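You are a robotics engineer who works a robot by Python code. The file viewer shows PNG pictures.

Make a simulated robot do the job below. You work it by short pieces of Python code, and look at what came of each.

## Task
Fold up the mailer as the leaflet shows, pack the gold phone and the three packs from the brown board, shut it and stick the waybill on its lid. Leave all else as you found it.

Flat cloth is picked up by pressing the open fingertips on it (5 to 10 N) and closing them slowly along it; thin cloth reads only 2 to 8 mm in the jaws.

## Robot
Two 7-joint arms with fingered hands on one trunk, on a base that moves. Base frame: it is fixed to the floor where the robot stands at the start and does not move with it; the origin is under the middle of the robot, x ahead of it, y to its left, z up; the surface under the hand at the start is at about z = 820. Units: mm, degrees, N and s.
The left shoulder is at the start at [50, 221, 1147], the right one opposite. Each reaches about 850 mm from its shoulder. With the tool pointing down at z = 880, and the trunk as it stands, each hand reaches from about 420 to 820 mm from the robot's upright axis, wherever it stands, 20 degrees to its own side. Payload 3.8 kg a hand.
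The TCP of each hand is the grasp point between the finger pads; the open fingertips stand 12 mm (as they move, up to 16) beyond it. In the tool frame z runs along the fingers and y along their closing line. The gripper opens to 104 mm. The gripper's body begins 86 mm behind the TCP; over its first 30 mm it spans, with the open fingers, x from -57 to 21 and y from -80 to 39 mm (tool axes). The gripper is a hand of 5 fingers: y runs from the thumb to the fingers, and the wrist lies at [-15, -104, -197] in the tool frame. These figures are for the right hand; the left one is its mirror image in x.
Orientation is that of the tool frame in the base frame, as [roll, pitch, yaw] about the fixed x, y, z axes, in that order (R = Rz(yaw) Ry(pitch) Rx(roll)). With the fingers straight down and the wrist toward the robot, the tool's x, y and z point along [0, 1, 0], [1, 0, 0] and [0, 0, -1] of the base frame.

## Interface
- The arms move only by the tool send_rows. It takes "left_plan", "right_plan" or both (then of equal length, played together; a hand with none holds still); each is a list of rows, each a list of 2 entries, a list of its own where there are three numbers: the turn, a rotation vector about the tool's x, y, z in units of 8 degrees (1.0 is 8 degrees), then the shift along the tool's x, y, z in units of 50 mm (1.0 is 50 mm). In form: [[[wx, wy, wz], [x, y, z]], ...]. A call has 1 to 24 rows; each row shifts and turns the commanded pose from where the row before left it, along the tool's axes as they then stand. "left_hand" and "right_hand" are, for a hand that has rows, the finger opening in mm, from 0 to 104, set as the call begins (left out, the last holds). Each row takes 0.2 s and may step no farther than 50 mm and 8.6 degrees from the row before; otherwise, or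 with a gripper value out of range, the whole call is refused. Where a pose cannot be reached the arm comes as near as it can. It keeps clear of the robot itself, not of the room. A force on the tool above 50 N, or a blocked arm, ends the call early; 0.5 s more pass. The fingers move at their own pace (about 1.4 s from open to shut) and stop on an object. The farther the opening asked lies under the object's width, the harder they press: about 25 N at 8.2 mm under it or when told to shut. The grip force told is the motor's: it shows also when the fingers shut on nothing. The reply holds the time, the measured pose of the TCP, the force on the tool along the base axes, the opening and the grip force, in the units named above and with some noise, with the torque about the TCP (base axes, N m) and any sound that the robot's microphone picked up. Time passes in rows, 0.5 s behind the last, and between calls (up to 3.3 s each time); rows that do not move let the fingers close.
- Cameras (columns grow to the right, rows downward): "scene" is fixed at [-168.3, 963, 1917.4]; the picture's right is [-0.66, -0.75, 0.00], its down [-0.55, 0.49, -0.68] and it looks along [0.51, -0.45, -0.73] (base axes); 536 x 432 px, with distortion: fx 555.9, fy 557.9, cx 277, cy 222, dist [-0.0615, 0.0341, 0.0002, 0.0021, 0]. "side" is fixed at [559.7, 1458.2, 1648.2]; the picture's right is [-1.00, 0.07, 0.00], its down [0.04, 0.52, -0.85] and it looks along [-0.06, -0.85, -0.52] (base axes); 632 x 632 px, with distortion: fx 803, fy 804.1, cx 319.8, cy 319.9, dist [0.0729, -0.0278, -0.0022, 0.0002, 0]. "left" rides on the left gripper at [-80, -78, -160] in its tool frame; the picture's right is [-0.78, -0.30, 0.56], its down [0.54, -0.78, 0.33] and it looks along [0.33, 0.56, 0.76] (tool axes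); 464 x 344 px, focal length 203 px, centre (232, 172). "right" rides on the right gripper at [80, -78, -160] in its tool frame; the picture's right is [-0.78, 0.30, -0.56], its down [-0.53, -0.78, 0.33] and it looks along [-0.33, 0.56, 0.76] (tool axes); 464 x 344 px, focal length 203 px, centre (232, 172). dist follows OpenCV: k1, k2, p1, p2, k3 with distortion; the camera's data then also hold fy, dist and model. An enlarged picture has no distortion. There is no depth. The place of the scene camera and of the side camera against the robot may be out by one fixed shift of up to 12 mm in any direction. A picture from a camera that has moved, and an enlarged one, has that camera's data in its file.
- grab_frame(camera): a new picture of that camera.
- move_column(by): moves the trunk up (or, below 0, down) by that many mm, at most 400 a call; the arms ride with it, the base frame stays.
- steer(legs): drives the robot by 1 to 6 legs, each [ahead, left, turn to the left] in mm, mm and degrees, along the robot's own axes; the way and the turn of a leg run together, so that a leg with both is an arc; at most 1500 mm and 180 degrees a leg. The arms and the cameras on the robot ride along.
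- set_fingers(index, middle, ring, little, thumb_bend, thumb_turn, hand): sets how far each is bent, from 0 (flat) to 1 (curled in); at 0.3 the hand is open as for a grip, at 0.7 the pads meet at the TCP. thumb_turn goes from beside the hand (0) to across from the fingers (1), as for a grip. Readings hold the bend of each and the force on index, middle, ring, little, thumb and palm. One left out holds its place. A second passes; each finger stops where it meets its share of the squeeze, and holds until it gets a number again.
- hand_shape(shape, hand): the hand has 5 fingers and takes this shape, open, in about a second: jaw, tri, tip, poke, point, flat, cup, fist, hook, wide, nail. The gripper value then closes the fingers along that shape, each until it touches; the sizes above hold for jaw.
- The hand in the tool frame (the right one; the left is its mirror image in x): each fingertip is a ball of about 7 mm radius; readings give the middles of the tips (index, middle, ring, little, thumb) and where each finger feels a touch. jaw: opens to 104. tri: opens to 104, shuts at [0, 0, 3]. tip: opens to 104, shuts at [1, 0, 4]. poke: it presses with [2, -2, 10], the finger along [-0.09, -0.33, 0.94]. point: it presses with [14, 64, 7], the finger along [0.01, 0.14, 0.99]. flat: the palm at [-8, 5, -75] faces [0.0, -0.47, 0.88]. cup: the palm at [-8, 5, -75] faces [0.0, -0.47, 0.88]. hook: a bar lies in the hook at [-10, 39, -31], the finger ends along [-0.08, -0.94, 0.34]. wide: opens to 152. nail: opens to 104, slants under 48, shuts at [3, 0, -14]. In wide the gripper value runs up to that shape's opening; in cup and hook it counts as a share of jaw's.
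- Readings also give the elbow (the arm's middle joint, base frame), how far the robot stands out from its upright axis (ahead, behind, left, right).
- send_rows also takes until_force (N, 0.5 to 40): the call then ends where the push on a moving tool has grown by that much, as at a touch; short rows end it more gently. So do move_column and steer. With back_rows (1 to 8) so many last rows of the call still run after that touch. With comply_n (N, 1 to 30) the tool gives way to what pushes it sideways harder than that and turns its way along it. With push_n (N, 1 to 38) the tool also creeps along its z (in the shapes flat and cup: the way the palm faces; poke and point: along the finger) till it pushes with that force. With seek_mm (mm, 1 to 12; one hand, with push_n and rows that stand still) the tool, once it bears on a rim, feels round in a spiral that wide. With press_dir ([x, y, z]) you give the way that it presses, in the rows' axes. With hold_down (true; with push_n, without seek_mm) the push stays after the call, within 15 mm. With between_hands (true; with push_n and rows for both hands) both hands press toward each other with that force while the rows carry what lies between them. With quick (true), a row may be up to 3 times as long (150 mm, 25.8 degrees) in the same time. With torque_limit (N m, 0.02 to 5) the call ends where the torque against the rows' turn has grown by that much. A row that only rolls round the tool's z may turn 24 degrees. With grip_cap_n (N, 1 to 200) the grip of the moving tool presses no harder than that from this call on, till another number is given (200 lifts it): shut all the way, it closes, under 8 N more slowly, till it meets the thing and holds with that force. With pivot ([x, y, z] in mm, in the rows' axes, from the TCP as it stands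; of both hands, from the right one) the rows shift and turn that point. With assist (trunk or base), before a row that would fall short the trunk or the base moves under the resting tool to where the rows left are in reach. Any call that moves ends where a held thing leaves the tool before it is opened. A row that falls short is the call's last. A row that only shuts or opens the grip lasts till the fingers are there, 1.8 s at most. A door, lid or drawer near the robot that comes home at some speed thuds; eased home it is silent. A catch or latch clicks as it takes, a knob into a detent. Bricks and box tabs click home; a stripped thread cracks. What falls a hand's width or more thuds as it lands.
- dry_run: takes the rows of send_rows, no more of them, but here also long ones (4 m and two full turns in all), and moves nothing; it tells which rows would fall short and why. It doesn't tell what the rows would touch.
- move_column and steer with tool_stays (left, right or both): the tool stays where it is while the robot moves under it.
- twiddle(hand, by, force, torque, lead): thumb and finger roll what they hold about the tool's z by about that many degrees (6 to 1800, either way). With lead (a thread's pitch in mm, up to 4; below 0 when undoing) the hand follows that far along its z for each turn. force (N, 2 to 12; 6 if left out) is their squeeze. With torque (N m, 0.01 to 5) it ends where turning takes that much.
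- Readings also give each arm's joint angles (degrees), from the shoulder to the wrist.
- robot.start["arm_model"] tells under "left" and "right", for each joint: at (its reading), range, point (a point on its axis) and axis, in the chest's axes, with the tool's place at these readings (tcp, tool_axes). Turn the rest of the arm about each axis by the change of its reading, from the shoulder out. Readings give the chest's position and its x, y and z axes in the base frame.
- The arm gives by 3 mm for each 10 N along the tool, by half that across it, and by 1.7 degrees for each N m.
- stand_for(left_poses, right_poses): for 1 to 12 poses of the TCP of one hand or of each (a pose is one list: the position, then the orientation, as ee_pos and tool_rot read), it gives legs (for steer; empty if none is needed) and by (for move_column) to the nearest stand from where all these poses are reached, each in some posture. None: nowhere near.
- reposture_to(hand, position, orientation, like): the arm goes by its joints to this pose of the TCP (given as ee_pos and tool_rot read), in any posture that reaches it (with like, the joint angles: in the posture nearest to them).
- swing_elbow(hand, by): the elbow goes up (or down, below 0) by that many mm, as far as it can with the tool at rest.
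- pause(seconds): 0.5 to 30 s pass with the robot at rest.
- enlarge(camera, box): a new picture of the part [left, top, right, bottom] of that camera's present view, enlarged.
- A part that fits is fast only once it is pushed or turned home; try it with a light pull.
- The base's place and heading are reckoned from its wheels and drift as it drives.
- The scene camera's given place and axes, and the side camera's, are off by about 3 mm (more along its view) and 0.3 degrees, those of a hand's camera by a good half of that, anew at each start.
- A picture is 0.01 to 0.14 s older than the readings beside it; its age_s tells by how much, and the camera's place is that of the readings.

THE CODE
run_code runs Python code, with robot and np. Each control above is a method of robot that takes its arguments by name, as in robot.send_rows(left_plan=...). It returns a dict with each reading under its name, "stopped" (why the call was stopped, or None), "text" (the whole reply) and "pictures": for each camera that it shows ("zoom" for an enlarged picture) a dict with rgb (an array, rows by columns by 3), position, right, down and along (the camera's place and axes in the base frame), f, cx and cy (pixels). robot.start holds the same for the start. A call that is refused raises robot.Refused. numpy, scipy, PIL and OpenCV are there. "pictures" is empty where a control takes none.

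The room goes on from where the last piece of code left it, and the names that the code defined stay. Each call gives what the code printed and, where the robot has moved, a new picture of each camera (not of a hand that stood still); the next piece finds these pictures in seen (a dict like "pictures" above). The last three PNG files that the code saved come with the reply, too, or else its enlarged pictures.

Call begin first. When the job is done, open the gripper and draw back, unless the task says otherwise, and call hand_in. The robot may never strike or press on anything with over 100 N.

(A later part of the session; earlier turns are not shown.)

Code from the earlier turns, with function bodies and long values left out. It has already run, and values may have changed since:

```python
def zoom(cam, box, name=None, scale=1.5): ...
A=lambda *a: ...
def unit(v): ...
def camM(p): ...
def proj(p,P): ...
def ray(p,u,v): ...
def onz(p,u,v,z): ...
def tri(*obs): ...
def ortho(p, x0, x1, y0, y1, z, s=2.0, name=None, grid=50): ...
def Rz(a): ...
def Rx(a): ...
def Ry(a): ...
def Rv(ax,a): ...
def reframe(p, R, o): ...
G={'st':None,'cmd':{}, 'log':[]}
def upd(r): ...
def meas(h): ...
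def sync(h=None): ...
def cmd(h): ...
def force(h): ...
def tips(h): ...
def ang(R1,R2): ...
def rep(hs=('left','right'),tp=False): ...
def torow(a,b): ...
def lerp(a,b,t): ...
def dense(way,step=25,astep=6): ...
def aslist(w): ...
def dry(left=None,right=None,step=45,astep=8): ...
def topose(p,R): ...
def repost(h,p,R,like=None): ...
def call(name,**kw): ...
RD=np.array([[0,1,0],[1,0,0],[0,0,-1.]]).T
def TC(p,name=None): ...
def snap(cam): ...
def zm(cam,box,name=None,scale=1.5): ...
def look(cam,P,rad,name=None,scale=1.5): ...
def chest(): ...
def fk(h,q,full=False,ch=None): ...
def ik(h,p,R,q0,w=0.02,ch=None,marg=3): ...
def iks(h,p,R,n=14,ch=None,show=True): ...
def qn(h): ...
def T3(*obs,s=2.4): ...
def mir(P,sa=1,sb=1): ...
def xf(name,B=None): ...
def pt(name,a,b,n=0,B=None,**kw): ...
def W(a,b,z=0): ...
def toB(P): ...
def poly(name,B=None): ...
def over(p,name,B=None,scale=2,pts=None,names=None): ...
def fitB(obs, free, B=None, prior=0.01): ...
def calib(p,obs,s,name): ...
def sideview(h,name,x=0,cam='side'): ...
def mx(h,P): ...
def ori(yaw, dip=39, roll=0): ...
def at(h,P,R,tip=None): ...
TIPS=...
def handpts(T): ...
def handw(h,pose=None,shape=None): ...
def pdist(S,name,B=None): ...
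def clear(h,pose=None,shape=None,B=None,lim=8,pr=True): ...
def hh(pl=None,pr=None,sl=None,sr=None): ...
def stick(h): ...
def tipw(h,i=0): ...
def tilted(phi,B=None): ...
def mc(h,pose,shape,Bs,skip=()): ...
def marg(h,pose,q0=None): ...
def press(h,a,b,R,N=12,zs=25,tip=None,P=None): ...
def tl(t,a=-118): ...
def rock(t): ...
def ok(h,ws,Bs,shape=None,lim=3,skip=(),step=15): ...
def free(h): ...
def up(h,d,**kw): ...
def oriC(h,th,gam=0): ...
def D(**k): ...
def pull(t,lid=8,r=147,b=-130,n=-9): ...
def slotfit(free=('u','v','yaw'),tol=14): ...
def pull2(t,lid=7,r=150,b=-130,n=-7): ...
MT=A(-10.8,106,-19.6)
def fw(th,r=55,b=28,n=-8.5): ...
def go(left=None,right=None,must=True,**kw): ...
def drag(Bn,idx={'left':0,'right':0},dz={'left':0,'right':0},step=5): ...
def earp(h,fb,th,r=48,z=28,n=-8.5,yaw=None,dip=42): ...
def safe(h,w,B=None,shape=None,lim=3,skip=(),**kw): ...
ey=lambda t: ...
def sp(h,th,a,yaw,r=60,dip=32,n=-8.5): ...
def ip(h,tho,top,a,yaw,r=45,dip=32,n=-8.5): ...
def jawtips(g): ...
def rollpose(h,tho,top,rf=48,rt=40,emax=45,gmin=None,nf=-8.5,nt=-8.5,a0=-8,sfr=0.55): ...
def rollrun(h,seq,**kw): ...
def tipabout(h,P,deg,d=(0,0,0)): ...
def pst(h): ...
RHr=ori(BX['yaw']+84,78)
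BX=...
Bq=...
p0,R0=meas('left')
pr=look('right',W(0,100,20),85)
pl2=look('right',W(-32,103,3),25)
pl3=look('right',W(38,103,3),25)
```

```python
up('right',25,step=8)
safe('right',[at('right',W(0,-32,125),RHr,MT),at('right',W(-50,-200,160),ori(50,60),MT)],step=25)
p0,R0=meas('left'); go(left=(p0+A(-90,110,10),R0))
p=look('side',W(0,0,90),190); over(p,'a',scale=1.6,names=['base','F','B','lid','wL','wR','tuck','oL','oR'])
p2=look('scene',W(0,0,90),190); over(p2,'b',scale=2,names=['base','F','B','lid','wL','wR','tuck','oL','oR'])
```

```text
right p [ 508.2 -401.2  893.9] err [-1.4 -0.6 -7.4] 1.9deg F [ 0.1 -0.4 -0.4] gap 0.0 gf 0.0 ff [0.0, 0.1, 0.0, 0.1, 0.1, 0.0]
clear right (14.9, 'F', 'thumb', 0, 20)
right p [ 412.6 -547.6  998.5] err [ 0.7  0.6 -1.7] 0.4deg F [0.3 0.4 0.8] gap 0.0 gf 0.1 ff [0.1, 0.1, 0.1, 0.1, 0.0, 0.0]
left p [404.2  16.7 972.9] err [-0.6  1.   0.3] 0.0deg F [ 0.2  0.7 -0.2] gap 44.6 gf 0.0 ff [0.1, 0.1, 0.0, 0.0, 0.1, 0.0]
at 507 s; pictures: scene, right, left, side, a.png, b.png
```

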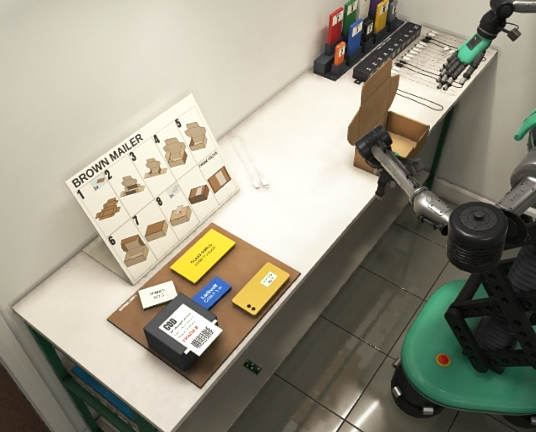

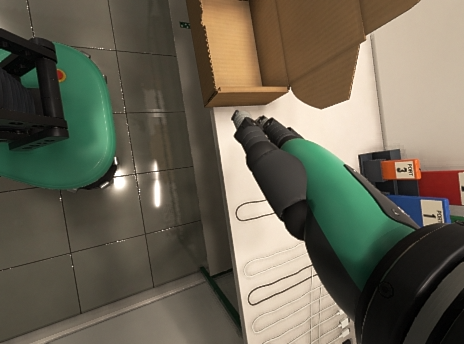

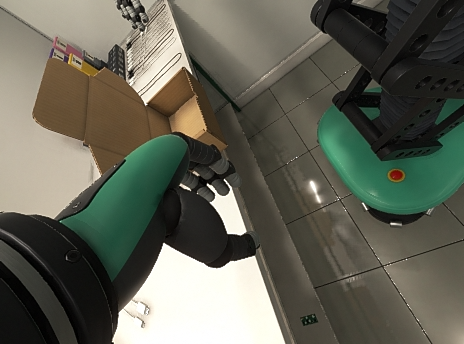

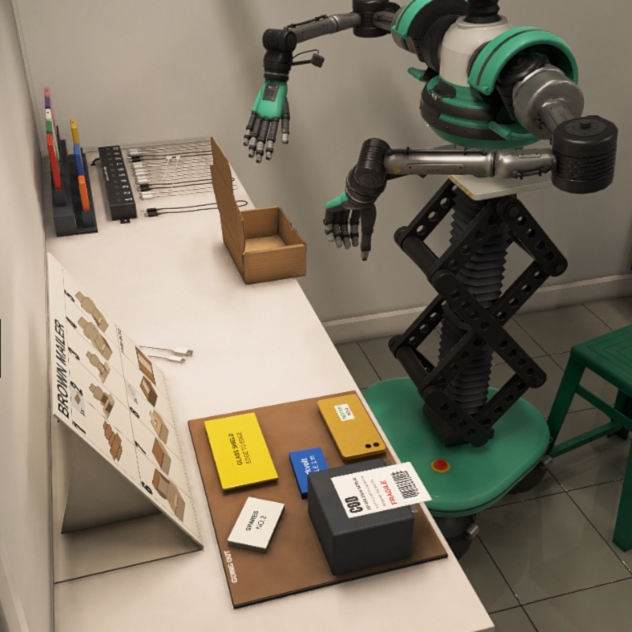

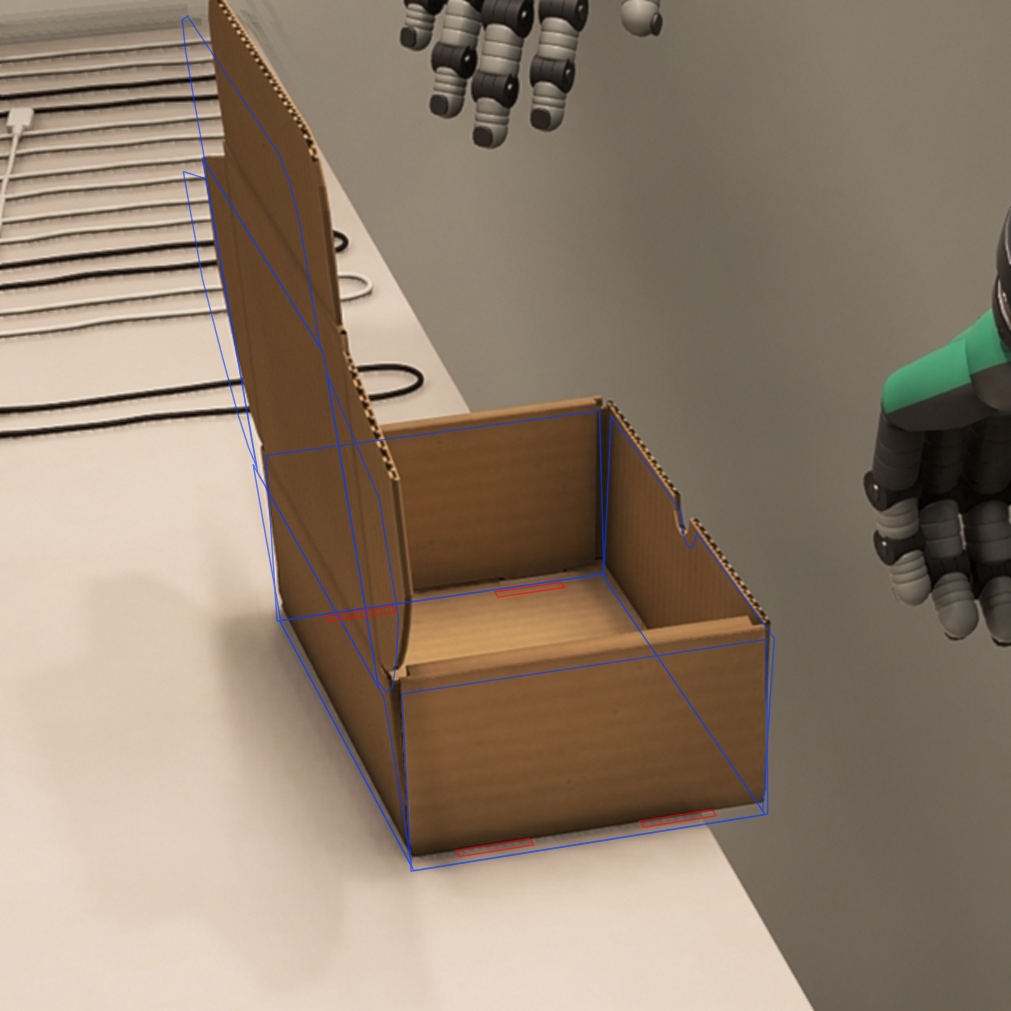

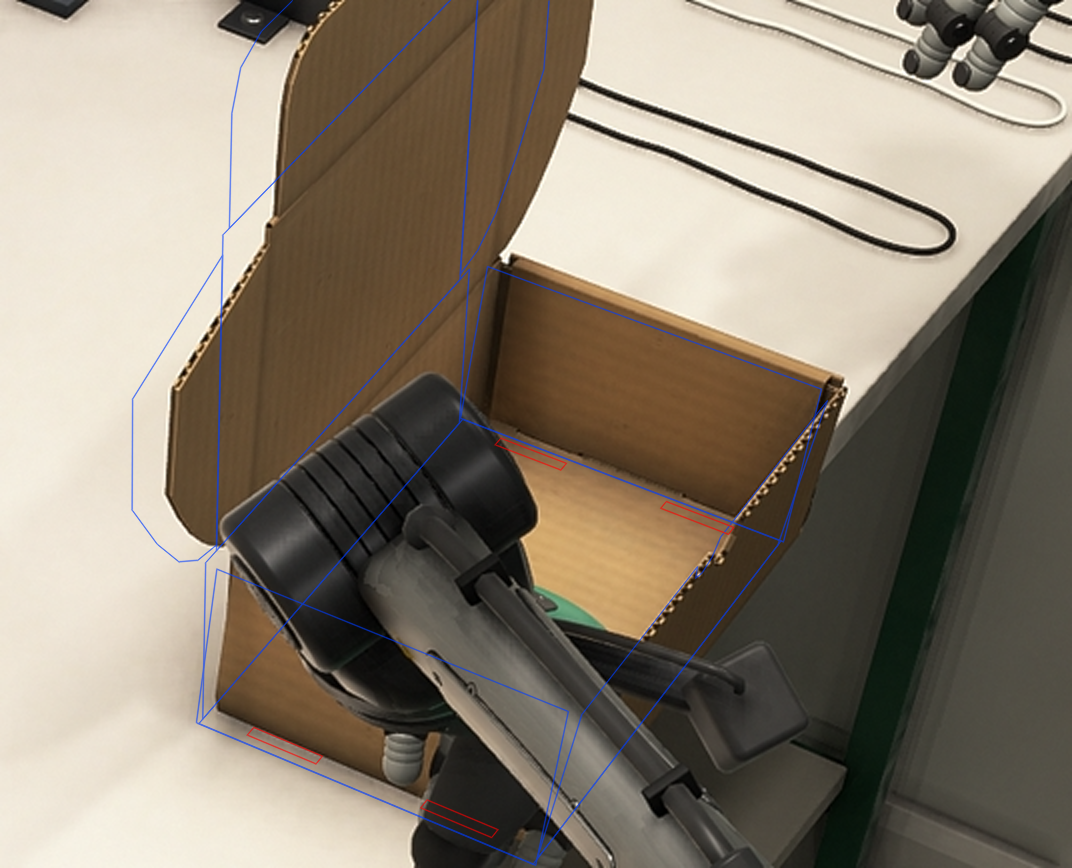

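```python
s=1.6
BX=fitB([(p,'oL',68,108,412,855,s),(p,'oL',-68,108,763,801,s),(p,'oL',-68,180,765,625,s),(p,'oL',68,180,400,679,s),(p,'oR',-68,-180,600,399,s),(p,'F',-137.5,-105,609,403,s),(p,'lid',268,98,343,328,s),(p,'wL',240,159,396,478,s),(p,'wR',240,-159,205,158,s),(p2,'oR',68,-180,512,257,2),(p2,'oR',-68,-180,842,380,2),(p2,'oL',68,108,217,710,2),(p2,'wL',240,159,175,388,2),(p2,'lid',268,98,269,222,2)],['u','v','yaw','F','B','lid','oL','oR'],prior=0.1)
Rg=Rz(BX['yaw']-90)@RD
safe('left',[(W(-14,150,130),Rg),(W(-14,105.5,110),Rg),(W(-14,105.5,52),Rg)],step=15)
go(left=cmd('left'),lg=2,grip_cap_n=10,hold=4); pst('left')
```

```text
{'u': 525.6, 'v': -283.8, 'yaw': 2.4, 'F': 87.3, 'B': 86.7, 'lid': -0.1, 'oL': 89.2, 'oR': 91.1} res [1.1 1.1 0.4 0.4 0.9 0.3 2.2 0.1 1.  1.  0.5 1.5 0.2 1.7]
clear left (18.3, 'oL', 'thumb', 19, 21)
left p [ 507.1 -178.5  870.9] err [-0.1  0.5 -1.6] 0.2deg F [-0.2 -0.3  0.5] gap 44.6 gf 0.1 ff [0.1, 0.0, 0.1, 0.0, 0.0, 0.0]
left p [ 507.5 -178.1  873. ] err [0.3 0.9 0.5] 0.5deg F [ 0.4 -1.7  0.4] gap 11.5 gf 0.1 ff [0.1, 0.1, 0.0, 0.0, 0.4, 0.0]
gap 11.5 ff [0.1, 0.1, 0.0, 0.0, 0.4, 0.0] F [ 0.4 -1.7  0.4] idx [-20.2  91.8  47.9] mid [-3.7 95.1 47.7] th [-13.9 118.6  48.6]
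at 513 s; pictures: scene, left, side
```

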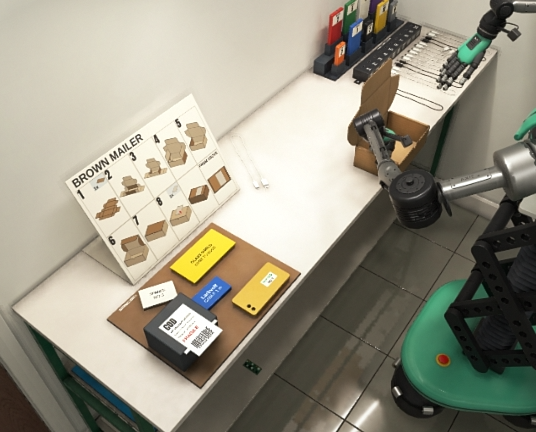

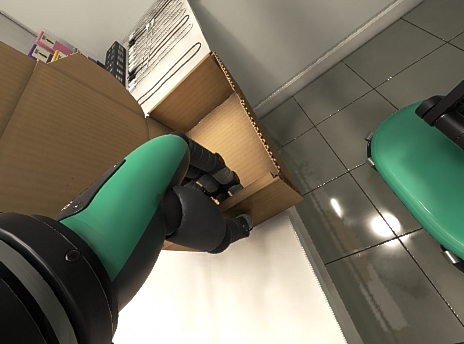

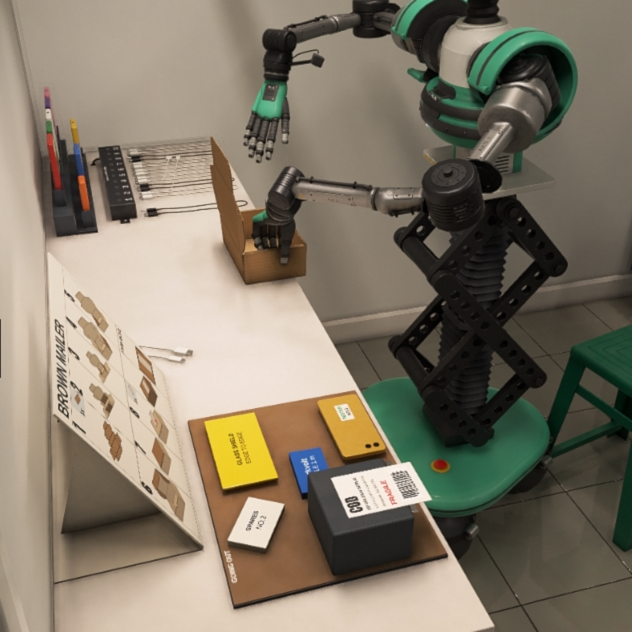

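```python
import inspect
r=call('pause',seconds=1.0)
print(r['text'])
print(BX)
```

```text
time_s: 514.5
left_ee_pos: [533.8, -65.9, 872.9]
left_tool_rot: [-180.0, 0.4, 14.3]
left_ft_force: [-0.8, -1.3, 0.3]
left_mean force: [-0.32, -0.27, 0.34]
left_moment: [0.03, -0.03, -0.04]
left_finger_gap: 5.1
left_gripper_force: 10.1
left_shape: jaw
left_bend: [0.68, 0.69, 0.7, 0.71, 0.68, 1.0]
left_finger forces: [4.8, 2.5, 2.3, 0.1, 9.5, 0.2]
left_fingertips: [[-5.9, 10.4, 4.3], [10.4, 9.1, 4.0], [27.5, 7.4, 0.3], [41.7, 6.8, -11.9], [-1.1, -11.3, 3.5]]
left_touch: [[-6.4, 4.6, 4.1], [9.3, 4.0, 4.1], [26.4, 1.6, 1.2], -, [0.1, -5.0, 3.1]]
left_joint angles: [63.2, 40.6, -76.7, 90.9, 94.5, -56.6, -48.8]
left_elbow: [245.8, 210.6, 1118.6]
right_ee_pos: [519.4, -447.2, 998.5]
right_tool_rot: [-158.9, 0.3, 152.6]
right_ft_force: [0.0, 0.2, 0.4]
right_mean force: [-0.06, -0.17, -0.18]
right_moment: [0.0, -0.02, 0.01]
right_finger_gap: 0.0
right_gripper_force: 0.0
right_shape: flat
right_bend: [0.0, 0.0, 0.0, 0.0, 0.71, 0.0]
right_finger forces: [0.1, 0.0, 0.1, 0.0, 0.0, 0.0]
right_fingertips: [[11.7, 95.9, -25.4], [-10.5, 105.5, -20.6], [-33.1, 98.0, -23.7], [-54.4, 76.6, -35.8], [40.3, 55.8, -47.2]]
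right_joint angles: [68.2, 85.9, -66.6, 122.4, 91.2, -73.9, -14.4]
right_elbow: [277.9, -703.7, 1226.3]
trunk travel left (down, up): [-308.0, 148.0]
robot x, y, heading: [95.8, -220.9, 12.5]
stands out: [525.0, 367.0, 463.0, 578.0]
chest position: [84.5, -225.6, 1237.5]
chest axes: [[0.9745, 0.2163, -0.0598], [-0.2167, 0.9762, 0.0], [0.0584, 0.0129, 0.9982]]
stops so far: 2
{'u': 525.6, 'v': -283.8, 'yaw': 2.4, 'F': 87.3, 'B': 86.7, 'lid': -0.1, 'wR': 1, 'eFL': 90, 'eBL': 90, 'eFR': 90, 'eBR': 90, 'oR': 91.1, 'sR': 90, 'iR': 90, 'oL': 89.2, 'sL': 90, 'iL': 90}
at 514 s; pictures: scene, left, side
```

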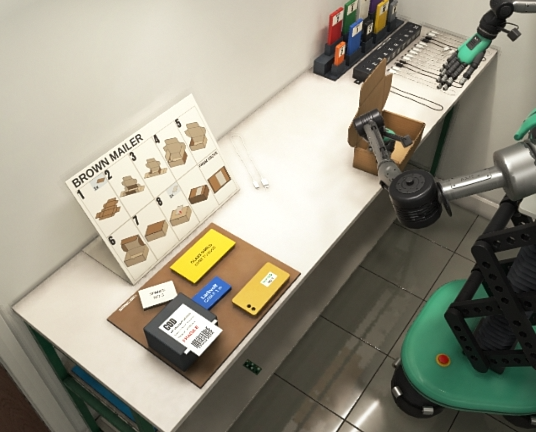

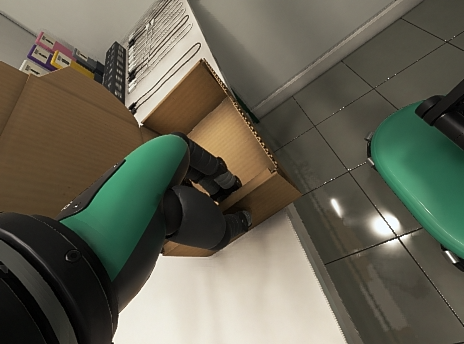

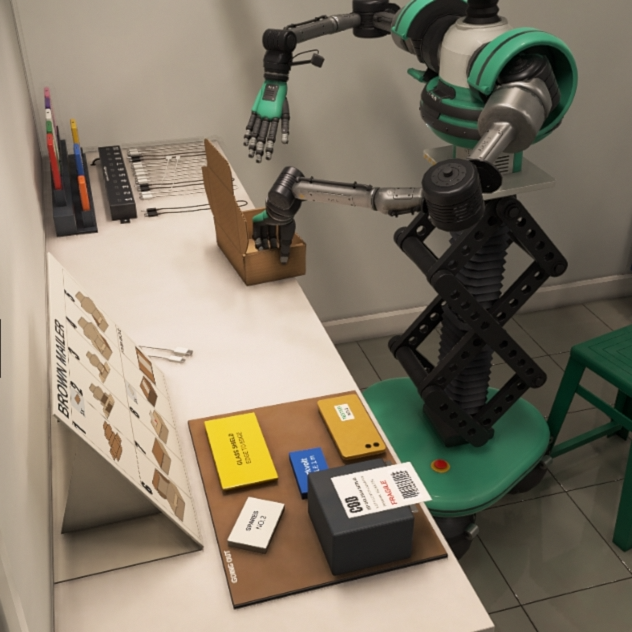

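```python
print(meas('left'), cmd('left'))
print(meas('right'))
print(RD)
import dis
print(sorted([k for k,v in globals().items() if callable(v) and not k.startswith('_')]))
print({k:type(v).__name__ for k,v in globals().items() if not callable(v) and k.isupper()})
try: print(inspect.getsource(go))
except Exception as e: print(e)
print(G.keys())
print(TIPS['jaw'] if not callable(TIPS['jaw']) else 'fn')
```

```text
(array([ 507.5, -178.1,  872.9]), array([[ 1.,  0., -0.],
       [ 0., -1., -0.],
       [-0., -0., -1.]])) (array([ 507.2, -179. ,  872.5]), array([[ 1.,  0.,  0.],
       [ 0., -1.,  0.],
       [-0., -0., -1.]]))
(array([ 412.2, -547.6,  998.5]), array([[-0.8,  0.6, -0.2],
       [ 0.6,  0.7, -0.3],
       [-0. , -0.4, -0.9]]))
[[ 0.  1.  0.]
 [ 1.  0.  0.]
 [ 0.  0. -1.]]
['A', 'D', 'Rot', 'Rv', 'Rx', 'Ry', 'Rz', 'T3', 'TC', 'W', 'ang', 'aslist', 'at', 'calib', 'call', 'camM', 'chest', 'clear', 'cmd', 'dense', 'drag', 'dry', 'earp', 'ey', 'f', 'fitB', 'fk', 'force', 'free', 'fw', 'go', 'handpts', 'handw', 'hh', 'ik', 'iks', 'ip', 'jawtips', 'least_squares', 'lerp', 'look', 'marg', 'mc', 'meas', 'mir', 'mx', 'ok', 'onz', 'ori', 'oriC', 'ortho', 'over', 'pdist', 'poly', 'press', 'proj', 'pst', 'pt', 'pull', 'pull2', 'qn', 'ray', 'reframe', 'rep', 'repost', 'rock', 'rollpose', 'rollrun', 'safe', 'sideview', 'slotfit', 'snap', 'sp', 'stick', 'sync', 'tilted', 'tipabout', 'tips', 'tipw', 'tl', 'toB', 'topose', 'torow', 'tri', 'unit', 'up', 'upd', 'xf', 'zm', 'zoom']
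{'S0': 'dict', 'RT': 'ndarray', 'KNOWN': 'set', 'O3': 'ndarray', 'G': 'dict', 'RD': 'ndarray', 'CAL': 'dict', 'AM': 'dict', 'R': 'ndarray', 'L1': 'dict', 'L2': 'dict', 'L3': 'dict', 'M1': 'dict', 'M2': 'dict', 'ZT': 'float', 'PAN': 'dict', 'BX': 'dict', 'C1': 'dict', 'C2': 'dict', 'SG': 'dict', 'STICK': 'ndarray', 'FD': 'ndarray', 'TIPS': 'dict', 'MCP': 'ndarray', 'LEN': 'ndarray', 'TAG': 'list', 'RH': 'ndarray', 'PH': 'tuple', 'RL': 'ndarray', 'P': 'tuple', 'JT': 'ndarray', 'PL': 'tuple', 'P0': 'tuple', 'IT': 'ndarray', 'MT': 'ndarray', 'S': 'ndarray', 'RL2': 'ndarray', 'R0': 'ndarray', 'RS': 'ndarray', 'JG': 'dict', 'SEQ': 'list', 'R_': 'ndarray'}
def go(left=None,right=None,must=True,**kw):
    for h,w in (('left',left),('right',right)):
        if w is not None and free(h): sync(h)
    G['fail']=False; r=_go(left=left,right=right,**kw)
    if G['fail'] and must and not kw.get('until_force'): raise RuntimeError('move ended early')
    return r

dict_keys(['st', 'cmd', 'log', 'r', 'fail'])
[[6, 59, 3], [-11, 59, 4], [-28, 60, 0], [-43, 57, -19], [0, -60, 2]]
at 514 s; pictures: none, as the robot has not moved
```

```python
p,R=cmd('left')
R2=Rz(-2)@R
print(dry(left=[(p+A(55,0,0),R2),(p+A(55,150,0),R2)]))
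go(left=[(p+A(55,0,0),R2)],step=10)
go(left=[(p+A(55,150,0),R2)],step=15)
pst('left')
BX.update(u=BX['u']+55-2,v=BX['v']+150,yaw=0.4)
s=look('side',W(0,0,40),250,'s1',1.5)
over(s,'s1.png',scale=1.5)
```

```text
every row is in reach
left fingertips at the last pose, as now bent (base frame): [[552.0, 80.0, 870.0], [568.0, 85.0, 870.0], [584.0, 90.0, 873.0], [598.0, 93.0, 886.0], [552.0, 102.0, 871.0]]
left p [ 560.7 -179.8  873.9] err [-1.5 -0.8  1.4] 0.5deg F [ 0.2  0.4 -0.2] gap 4.4 gf 10.1 ff [5.5, 2.3, 2.5, 0.1, 10.1, 0.1]
left p [562.5 -29.8 874. ] err [ 0.3 -0.8  1.5] 0.4deg F [ 0.1  0.4 -0.5] gap 2.8 gf 9.6 ff [5.8, 2.1, 1.8, 0.0, 9.8, 0.0]
gap 2.8 ff [5.8, 2.1, 1.8, 0.0, 9.8, 0.0] F [ 0.1  0.4 -0.5] idx [ 42.2 242.4  49.3] mid [ 58.  244.3  49.2] th [ 47.1 262.7  50.6]
at 518 s; pictures: scene, left, side, s1.png, s1.png.png
```

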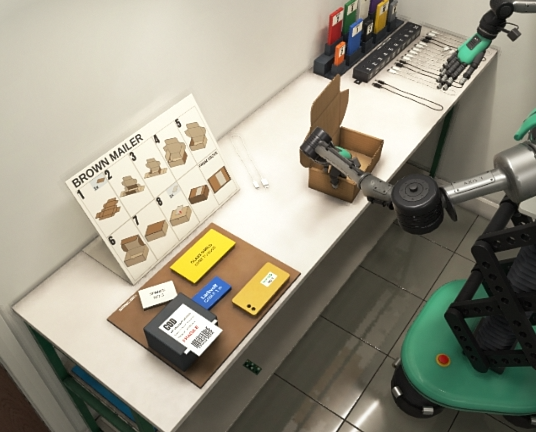

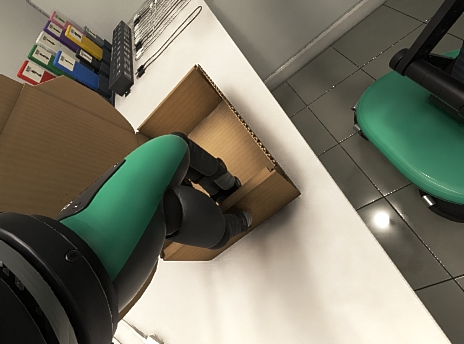

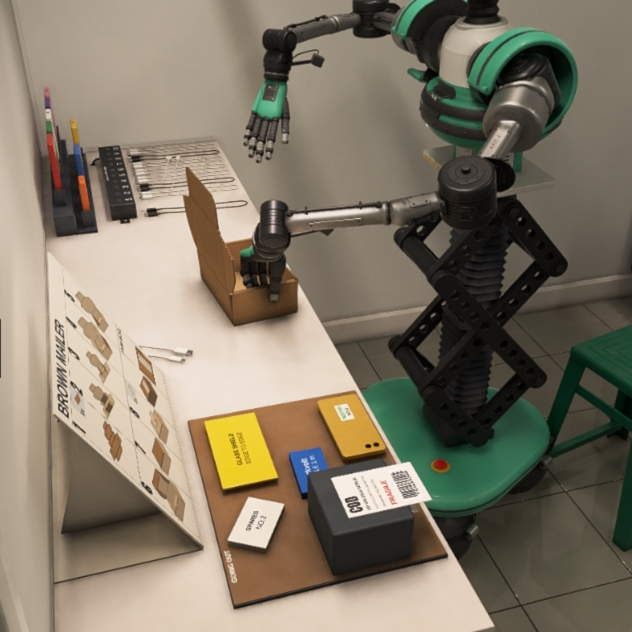

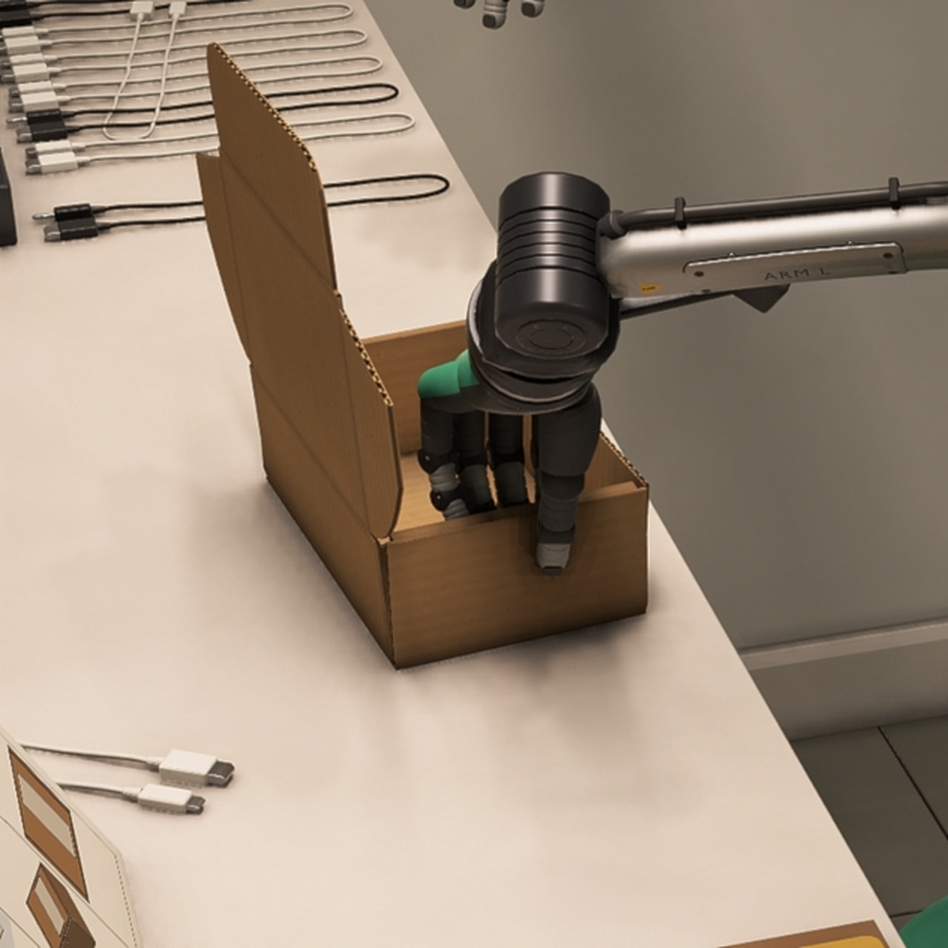

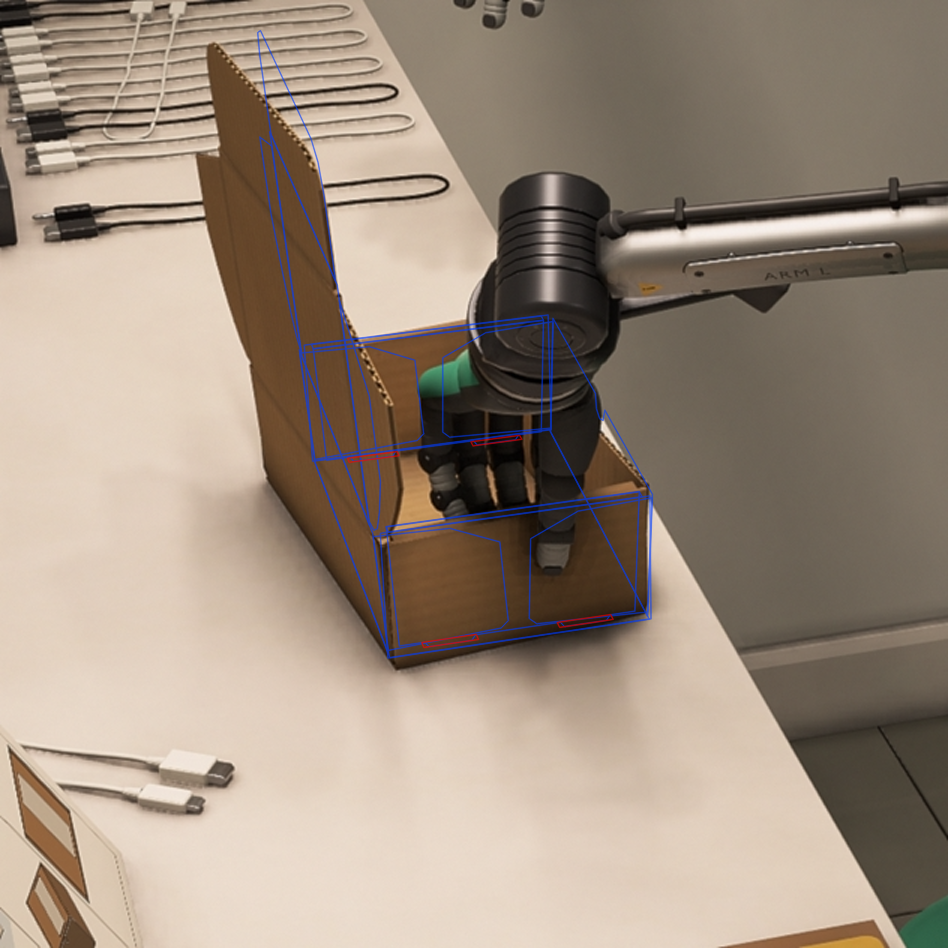

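```python
p,R=cmd('left')
R2=Rz(-8)@R
w=[(p+A(0,60,0),R2),(p+A(0,165,0),R2)]
print(dry(left=w))
go(left=w,step=15,astep=3)
pst('left')
BX.update(u=578,v=-134+165,yaw=0.4)
s=look('side',W(0,0,40),250,None,1.5)
over(s,'s1',scale=1.5)
```

```text
every row is in reach
left fingertips at the last pose, as now bent (base frame): [[517.0, 242.0, 870.0], [532.0, 245.0, 870.0], [549.0, 249.0, 874.0], [563.0, 250.0, 886.0], [520.0, 263.0, 871.0]]
left p [563.5 136.4 874.6] err [1.3 0.4 2.1] 0.3deg F [ 1.5 -0.8  0.4] gap 2.9 gf 9.5 ff [5.6, 2.3, 2.1, 0.0, 9.9, 0.0]
gap 2.9 ff [5.6, 2.3, 2.1, 0.0, 9.9, 0.0] F [ 1.5 -0.8  0.4] idx [-19.4 262.2  50. ] mid [ -3.2 261.2  50.2] th [-11.  281.   51.1]
at 521 s; pictures: scene, left, side, s1.png
```

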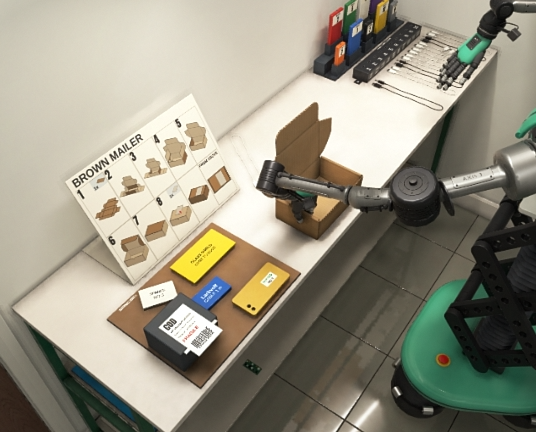

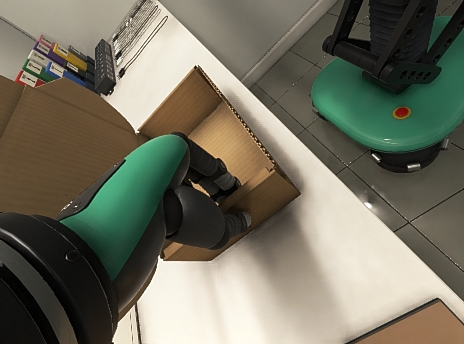

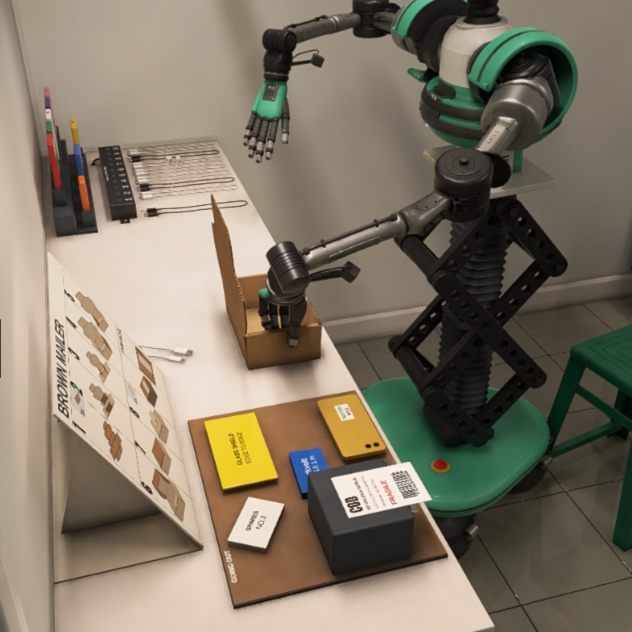

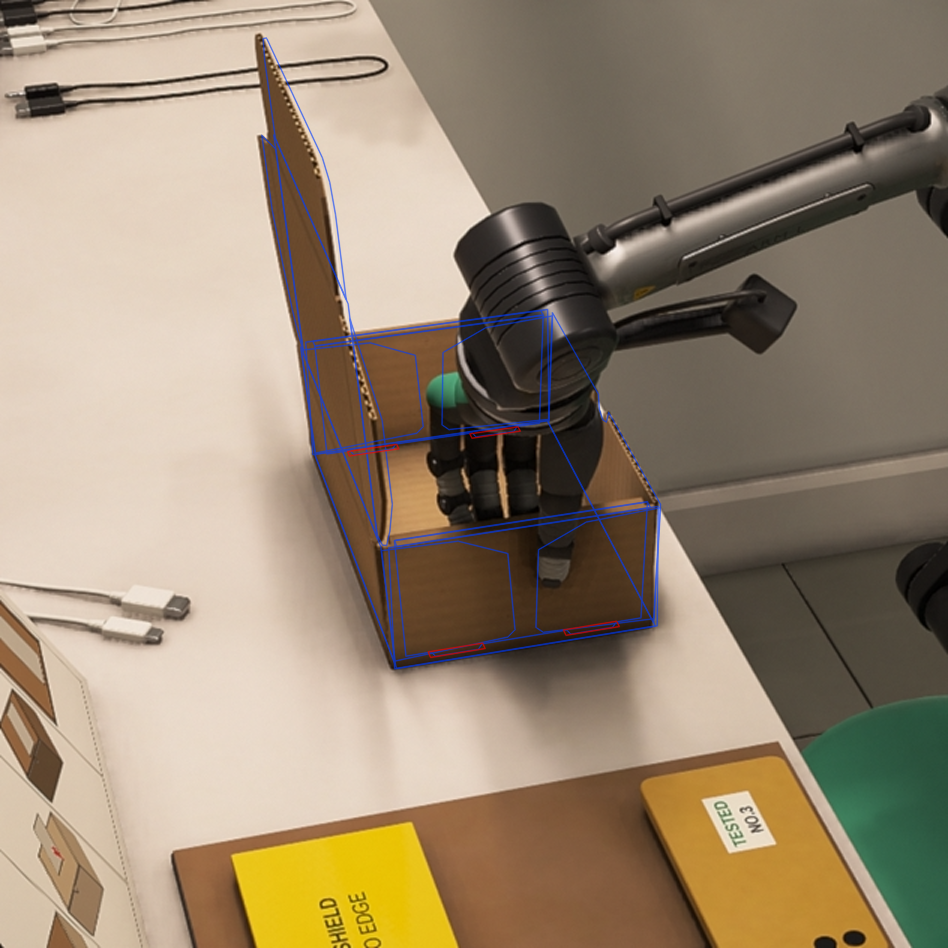

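```python
p,R=cmd('left')
go(left=(p,R),lg=35,hold=4,grip_cap_n=200)
pst('left')
go(left=[(p+A(0,0,50),R),(p+A(-30,20,130),R)],step=25)
s=look('side',W(0,0,40),250,None,1.5)
over(s,'s1',scale=1.5)
s2=look('scene',W(0,0,40),250,None,1.5)
over(s2,'s2',scale=1.5)
```

```text
left p [562.8 135.  872.5] err [ 0.6 -1.   0. ] 0.4deg F [-0.1 -0.4 -0.1] gap 35.2 gf 0.0 ff [0.0, 0.0, 0.1, 0.0, 0.0, 0.0]
gap 35.2 ff [0.0, 0.0, 0.1, 0.0, 0.0, 0.0] F [-0.1 -0.4 -0.1] idx [-24.   80.7  47.5] mid [-7.  78.8 47.4] th [-10.7 130.2  48.4]
left p [ 531.5  157.  1004.3] err [-0.7  0.9  1.8] 0.1deg F [0.3 0.1 0.8] gap 35.2 gf 0.0 ff [0.0, 0.0, 0.0, 0.1, 0.0, 0.0]
at 525 s; pictures: scene, left, side, s1.png, s2.png
```

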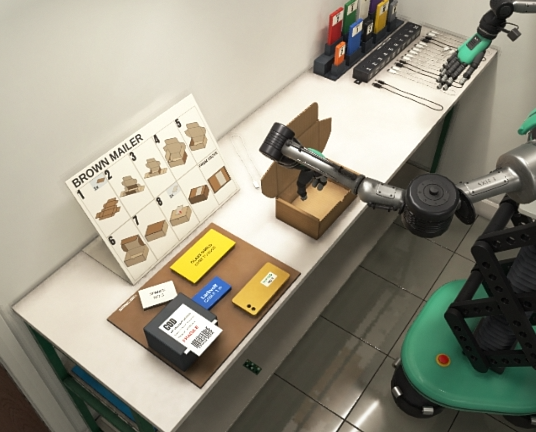

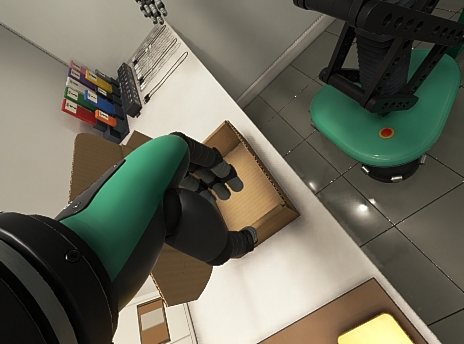

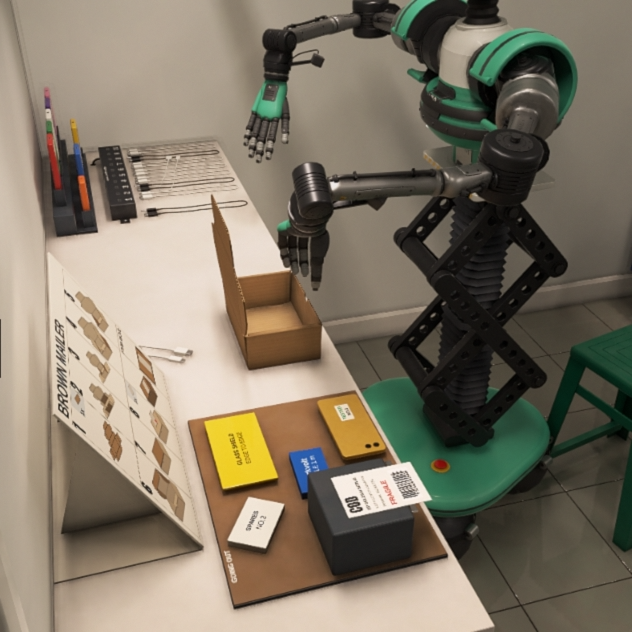

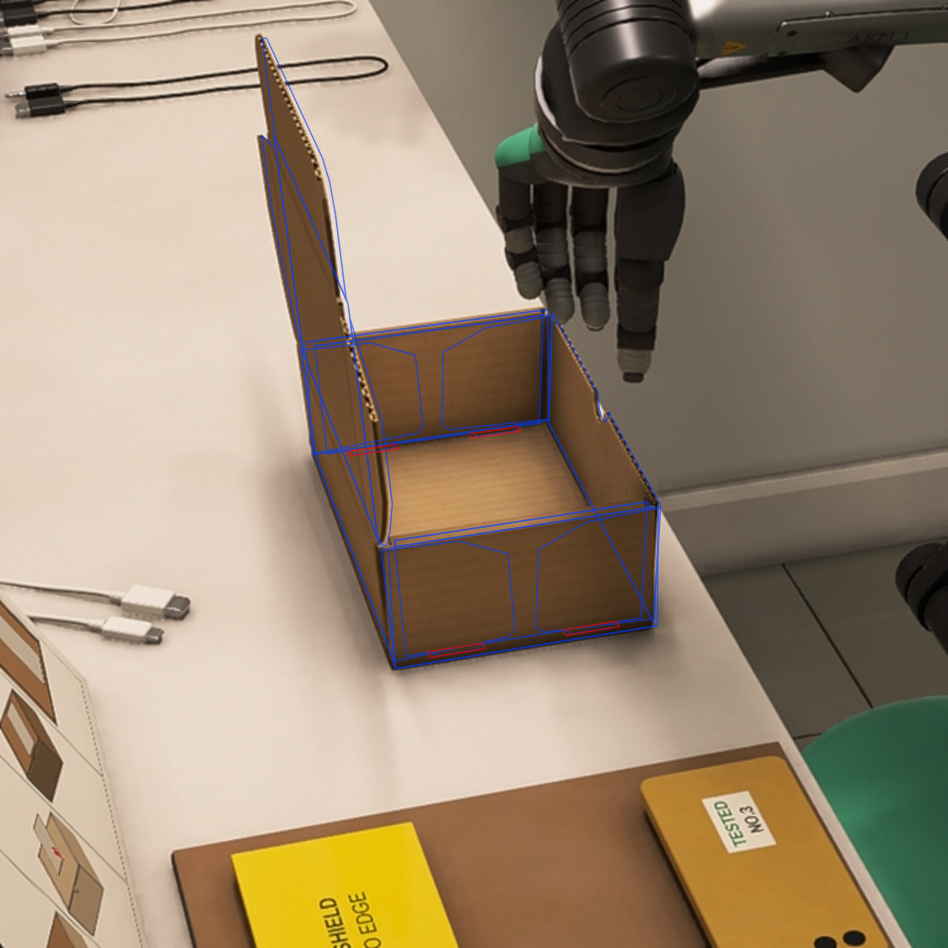

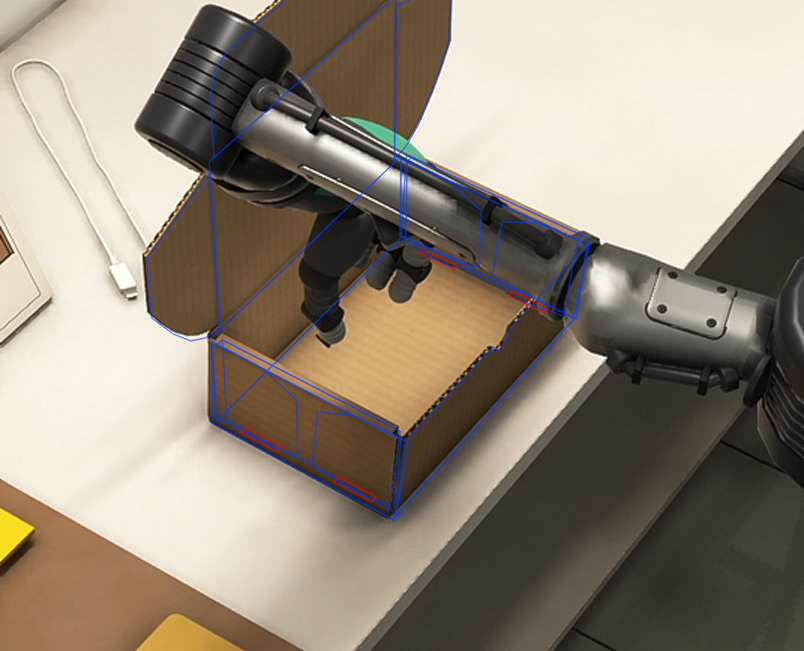

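```python
c1=look('side',A(630,440,830),230,'b1',1.6)
c2=look('scene',A(630,440,830),230,'b2',2)
print(c1['rgb'].shape,c2['rgb'].shape)
```

```text
(632, 632, 3) (434, 536, 3)
at 525 s; pictures: b1.png, b2.png
```

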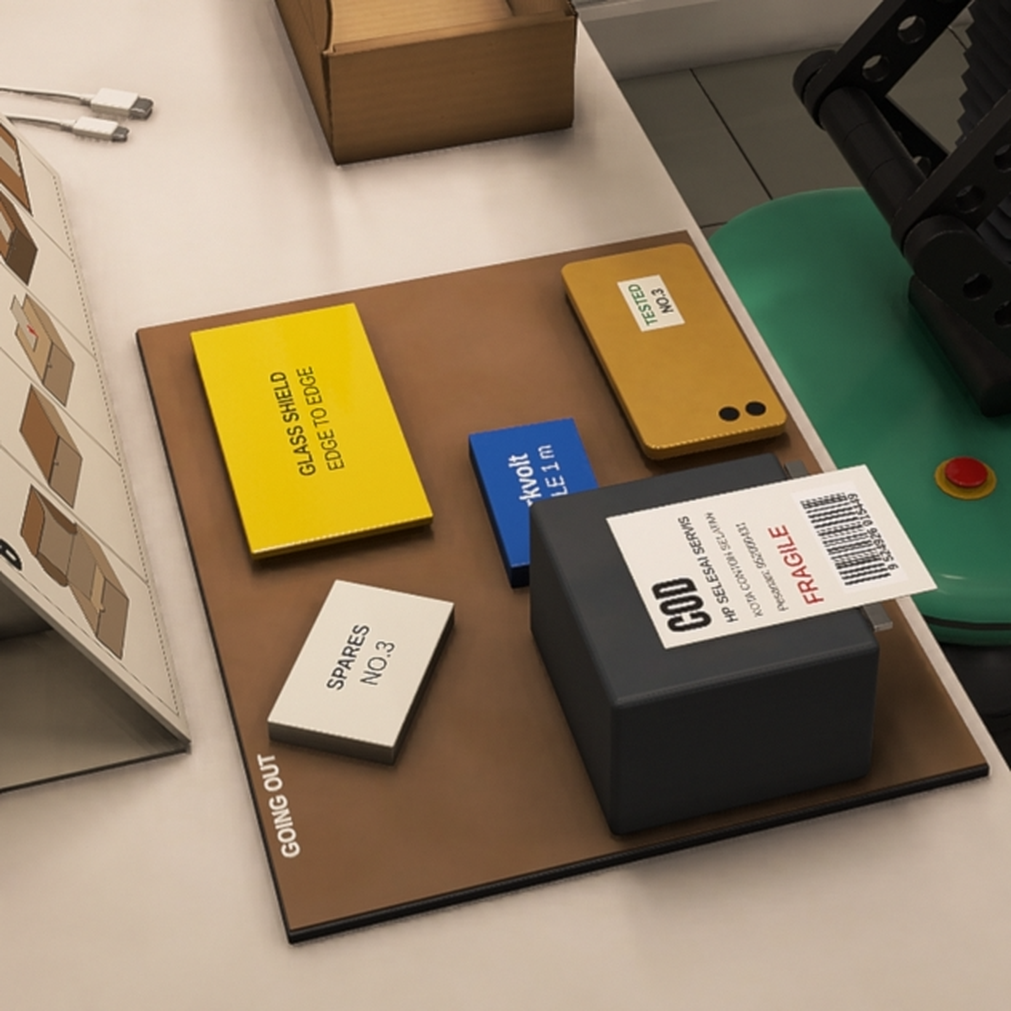

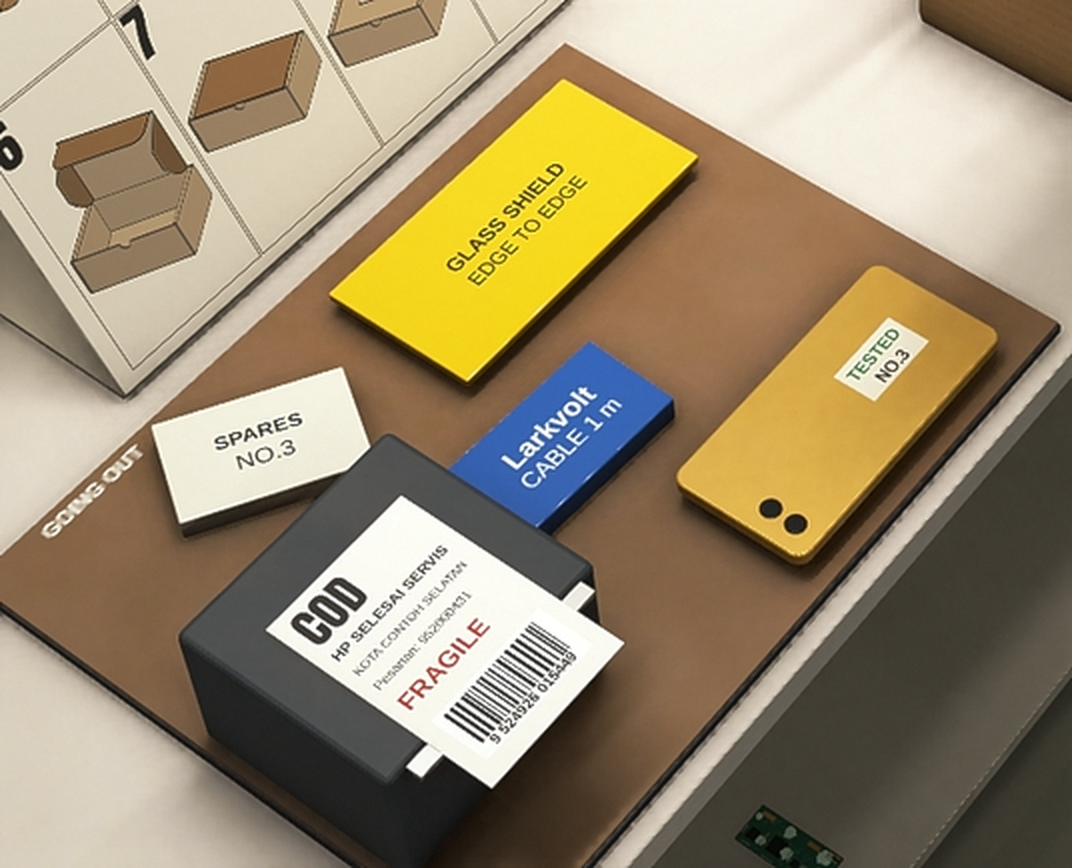

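```python
def TT(a,b):
    X,e=tri((c1,(a[0]+.5)/1.6-.5,(a[1]+.5)/1.6-.5),(c2,(b[0]+.5)/2-.5,(b[1]+.5)/2-.5)); return X,e
M={'board':[((137,329),(566,44)),((686,231),(1059,324))],
'glass':[((191,333),(563,79)),((355,304),(697,157)),((431,519),(468,381)),((251,553),(330,296))],
'spares':[((337,580),(342,368)),((268,723),(152,424)),((392,747),(181,523))],
'cable':[((469,435),(591,342)),((573,419),(674,400))],
'phone':[((729,414),(770,508)),((755,408),(795,523)),((617,282),(889,318)),((659,275),(928,343)),((685,323),(874,400)),((641,332),(835,378))],
'bill':[((607,517),(402,496)),((864,465),(624,642)),((937,589),(492,787)),((666,648),(266,630))]}
PT={}
for k,v in M.items():
    PT[k]=[]
    for a,b in v:
        X,e=TT(a,b); PT[k].append(X); print(k,X,e)
```

```text
board [772.3 259.5 826.8] [0.5, 0.5]
board [483.7 256.7 826.6] [0.0, 0.0]
glass [748.9 286.8 840.6] [0.8, 0.8]
glass [667.1 286.8 840.8] [0.7, 0.7]
glass [666.4 444.4 838.4] [1.1, 1.1]
glass [747.5 445.7 839.2] [0.3, 0.3]
spares [714.8 472.1 839.5] [0.8, 0.8]
spares [758.9 543.1 838.7] [1.8, 1.8]
spares [712.7 570.7 838.8] [0.9, 0.9]
cable [636.6 397.  840.5] [0.6, 0.6]
cable [587.1 399.7 840.9] [0.6, 0.6]
phone [517.3 420.8 844.9] [0.6, 0.6]
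phone [504.3 420.5 845.1] [0.5, 0.5]
phone [538.2 310.5 844.4] [0.2, 0.2]
phone [516.3 311.2 844.6] [0.0, 0.0]
phone [516.  350.7 844.9] [0.7, 0.7]
phone [537.9 349.7 842.9] [0.2, 0.2]
bill [611.2 533.4 903.8] [0.5, 0.5]
bill [497.4 532.1 903.4] [0.5, 0.5]
bill [496.3 608.3 903.1] [0.8, 0.8]
bill [610.4 609.9 903.7] [0.7, 0.7]
at 525 s; pictures: none, as the robot has not moved
```

```python
d1=look('side',A(530,410,835),75,'b1',1.5)
d2=look('side',A(705,440,835),75,'b2',1.5)
d3=look('side',A(520,570,895),90,'b3',1.5)
```

```text
at 525 s; pictures: b1.png, b2.png, b3.png
```

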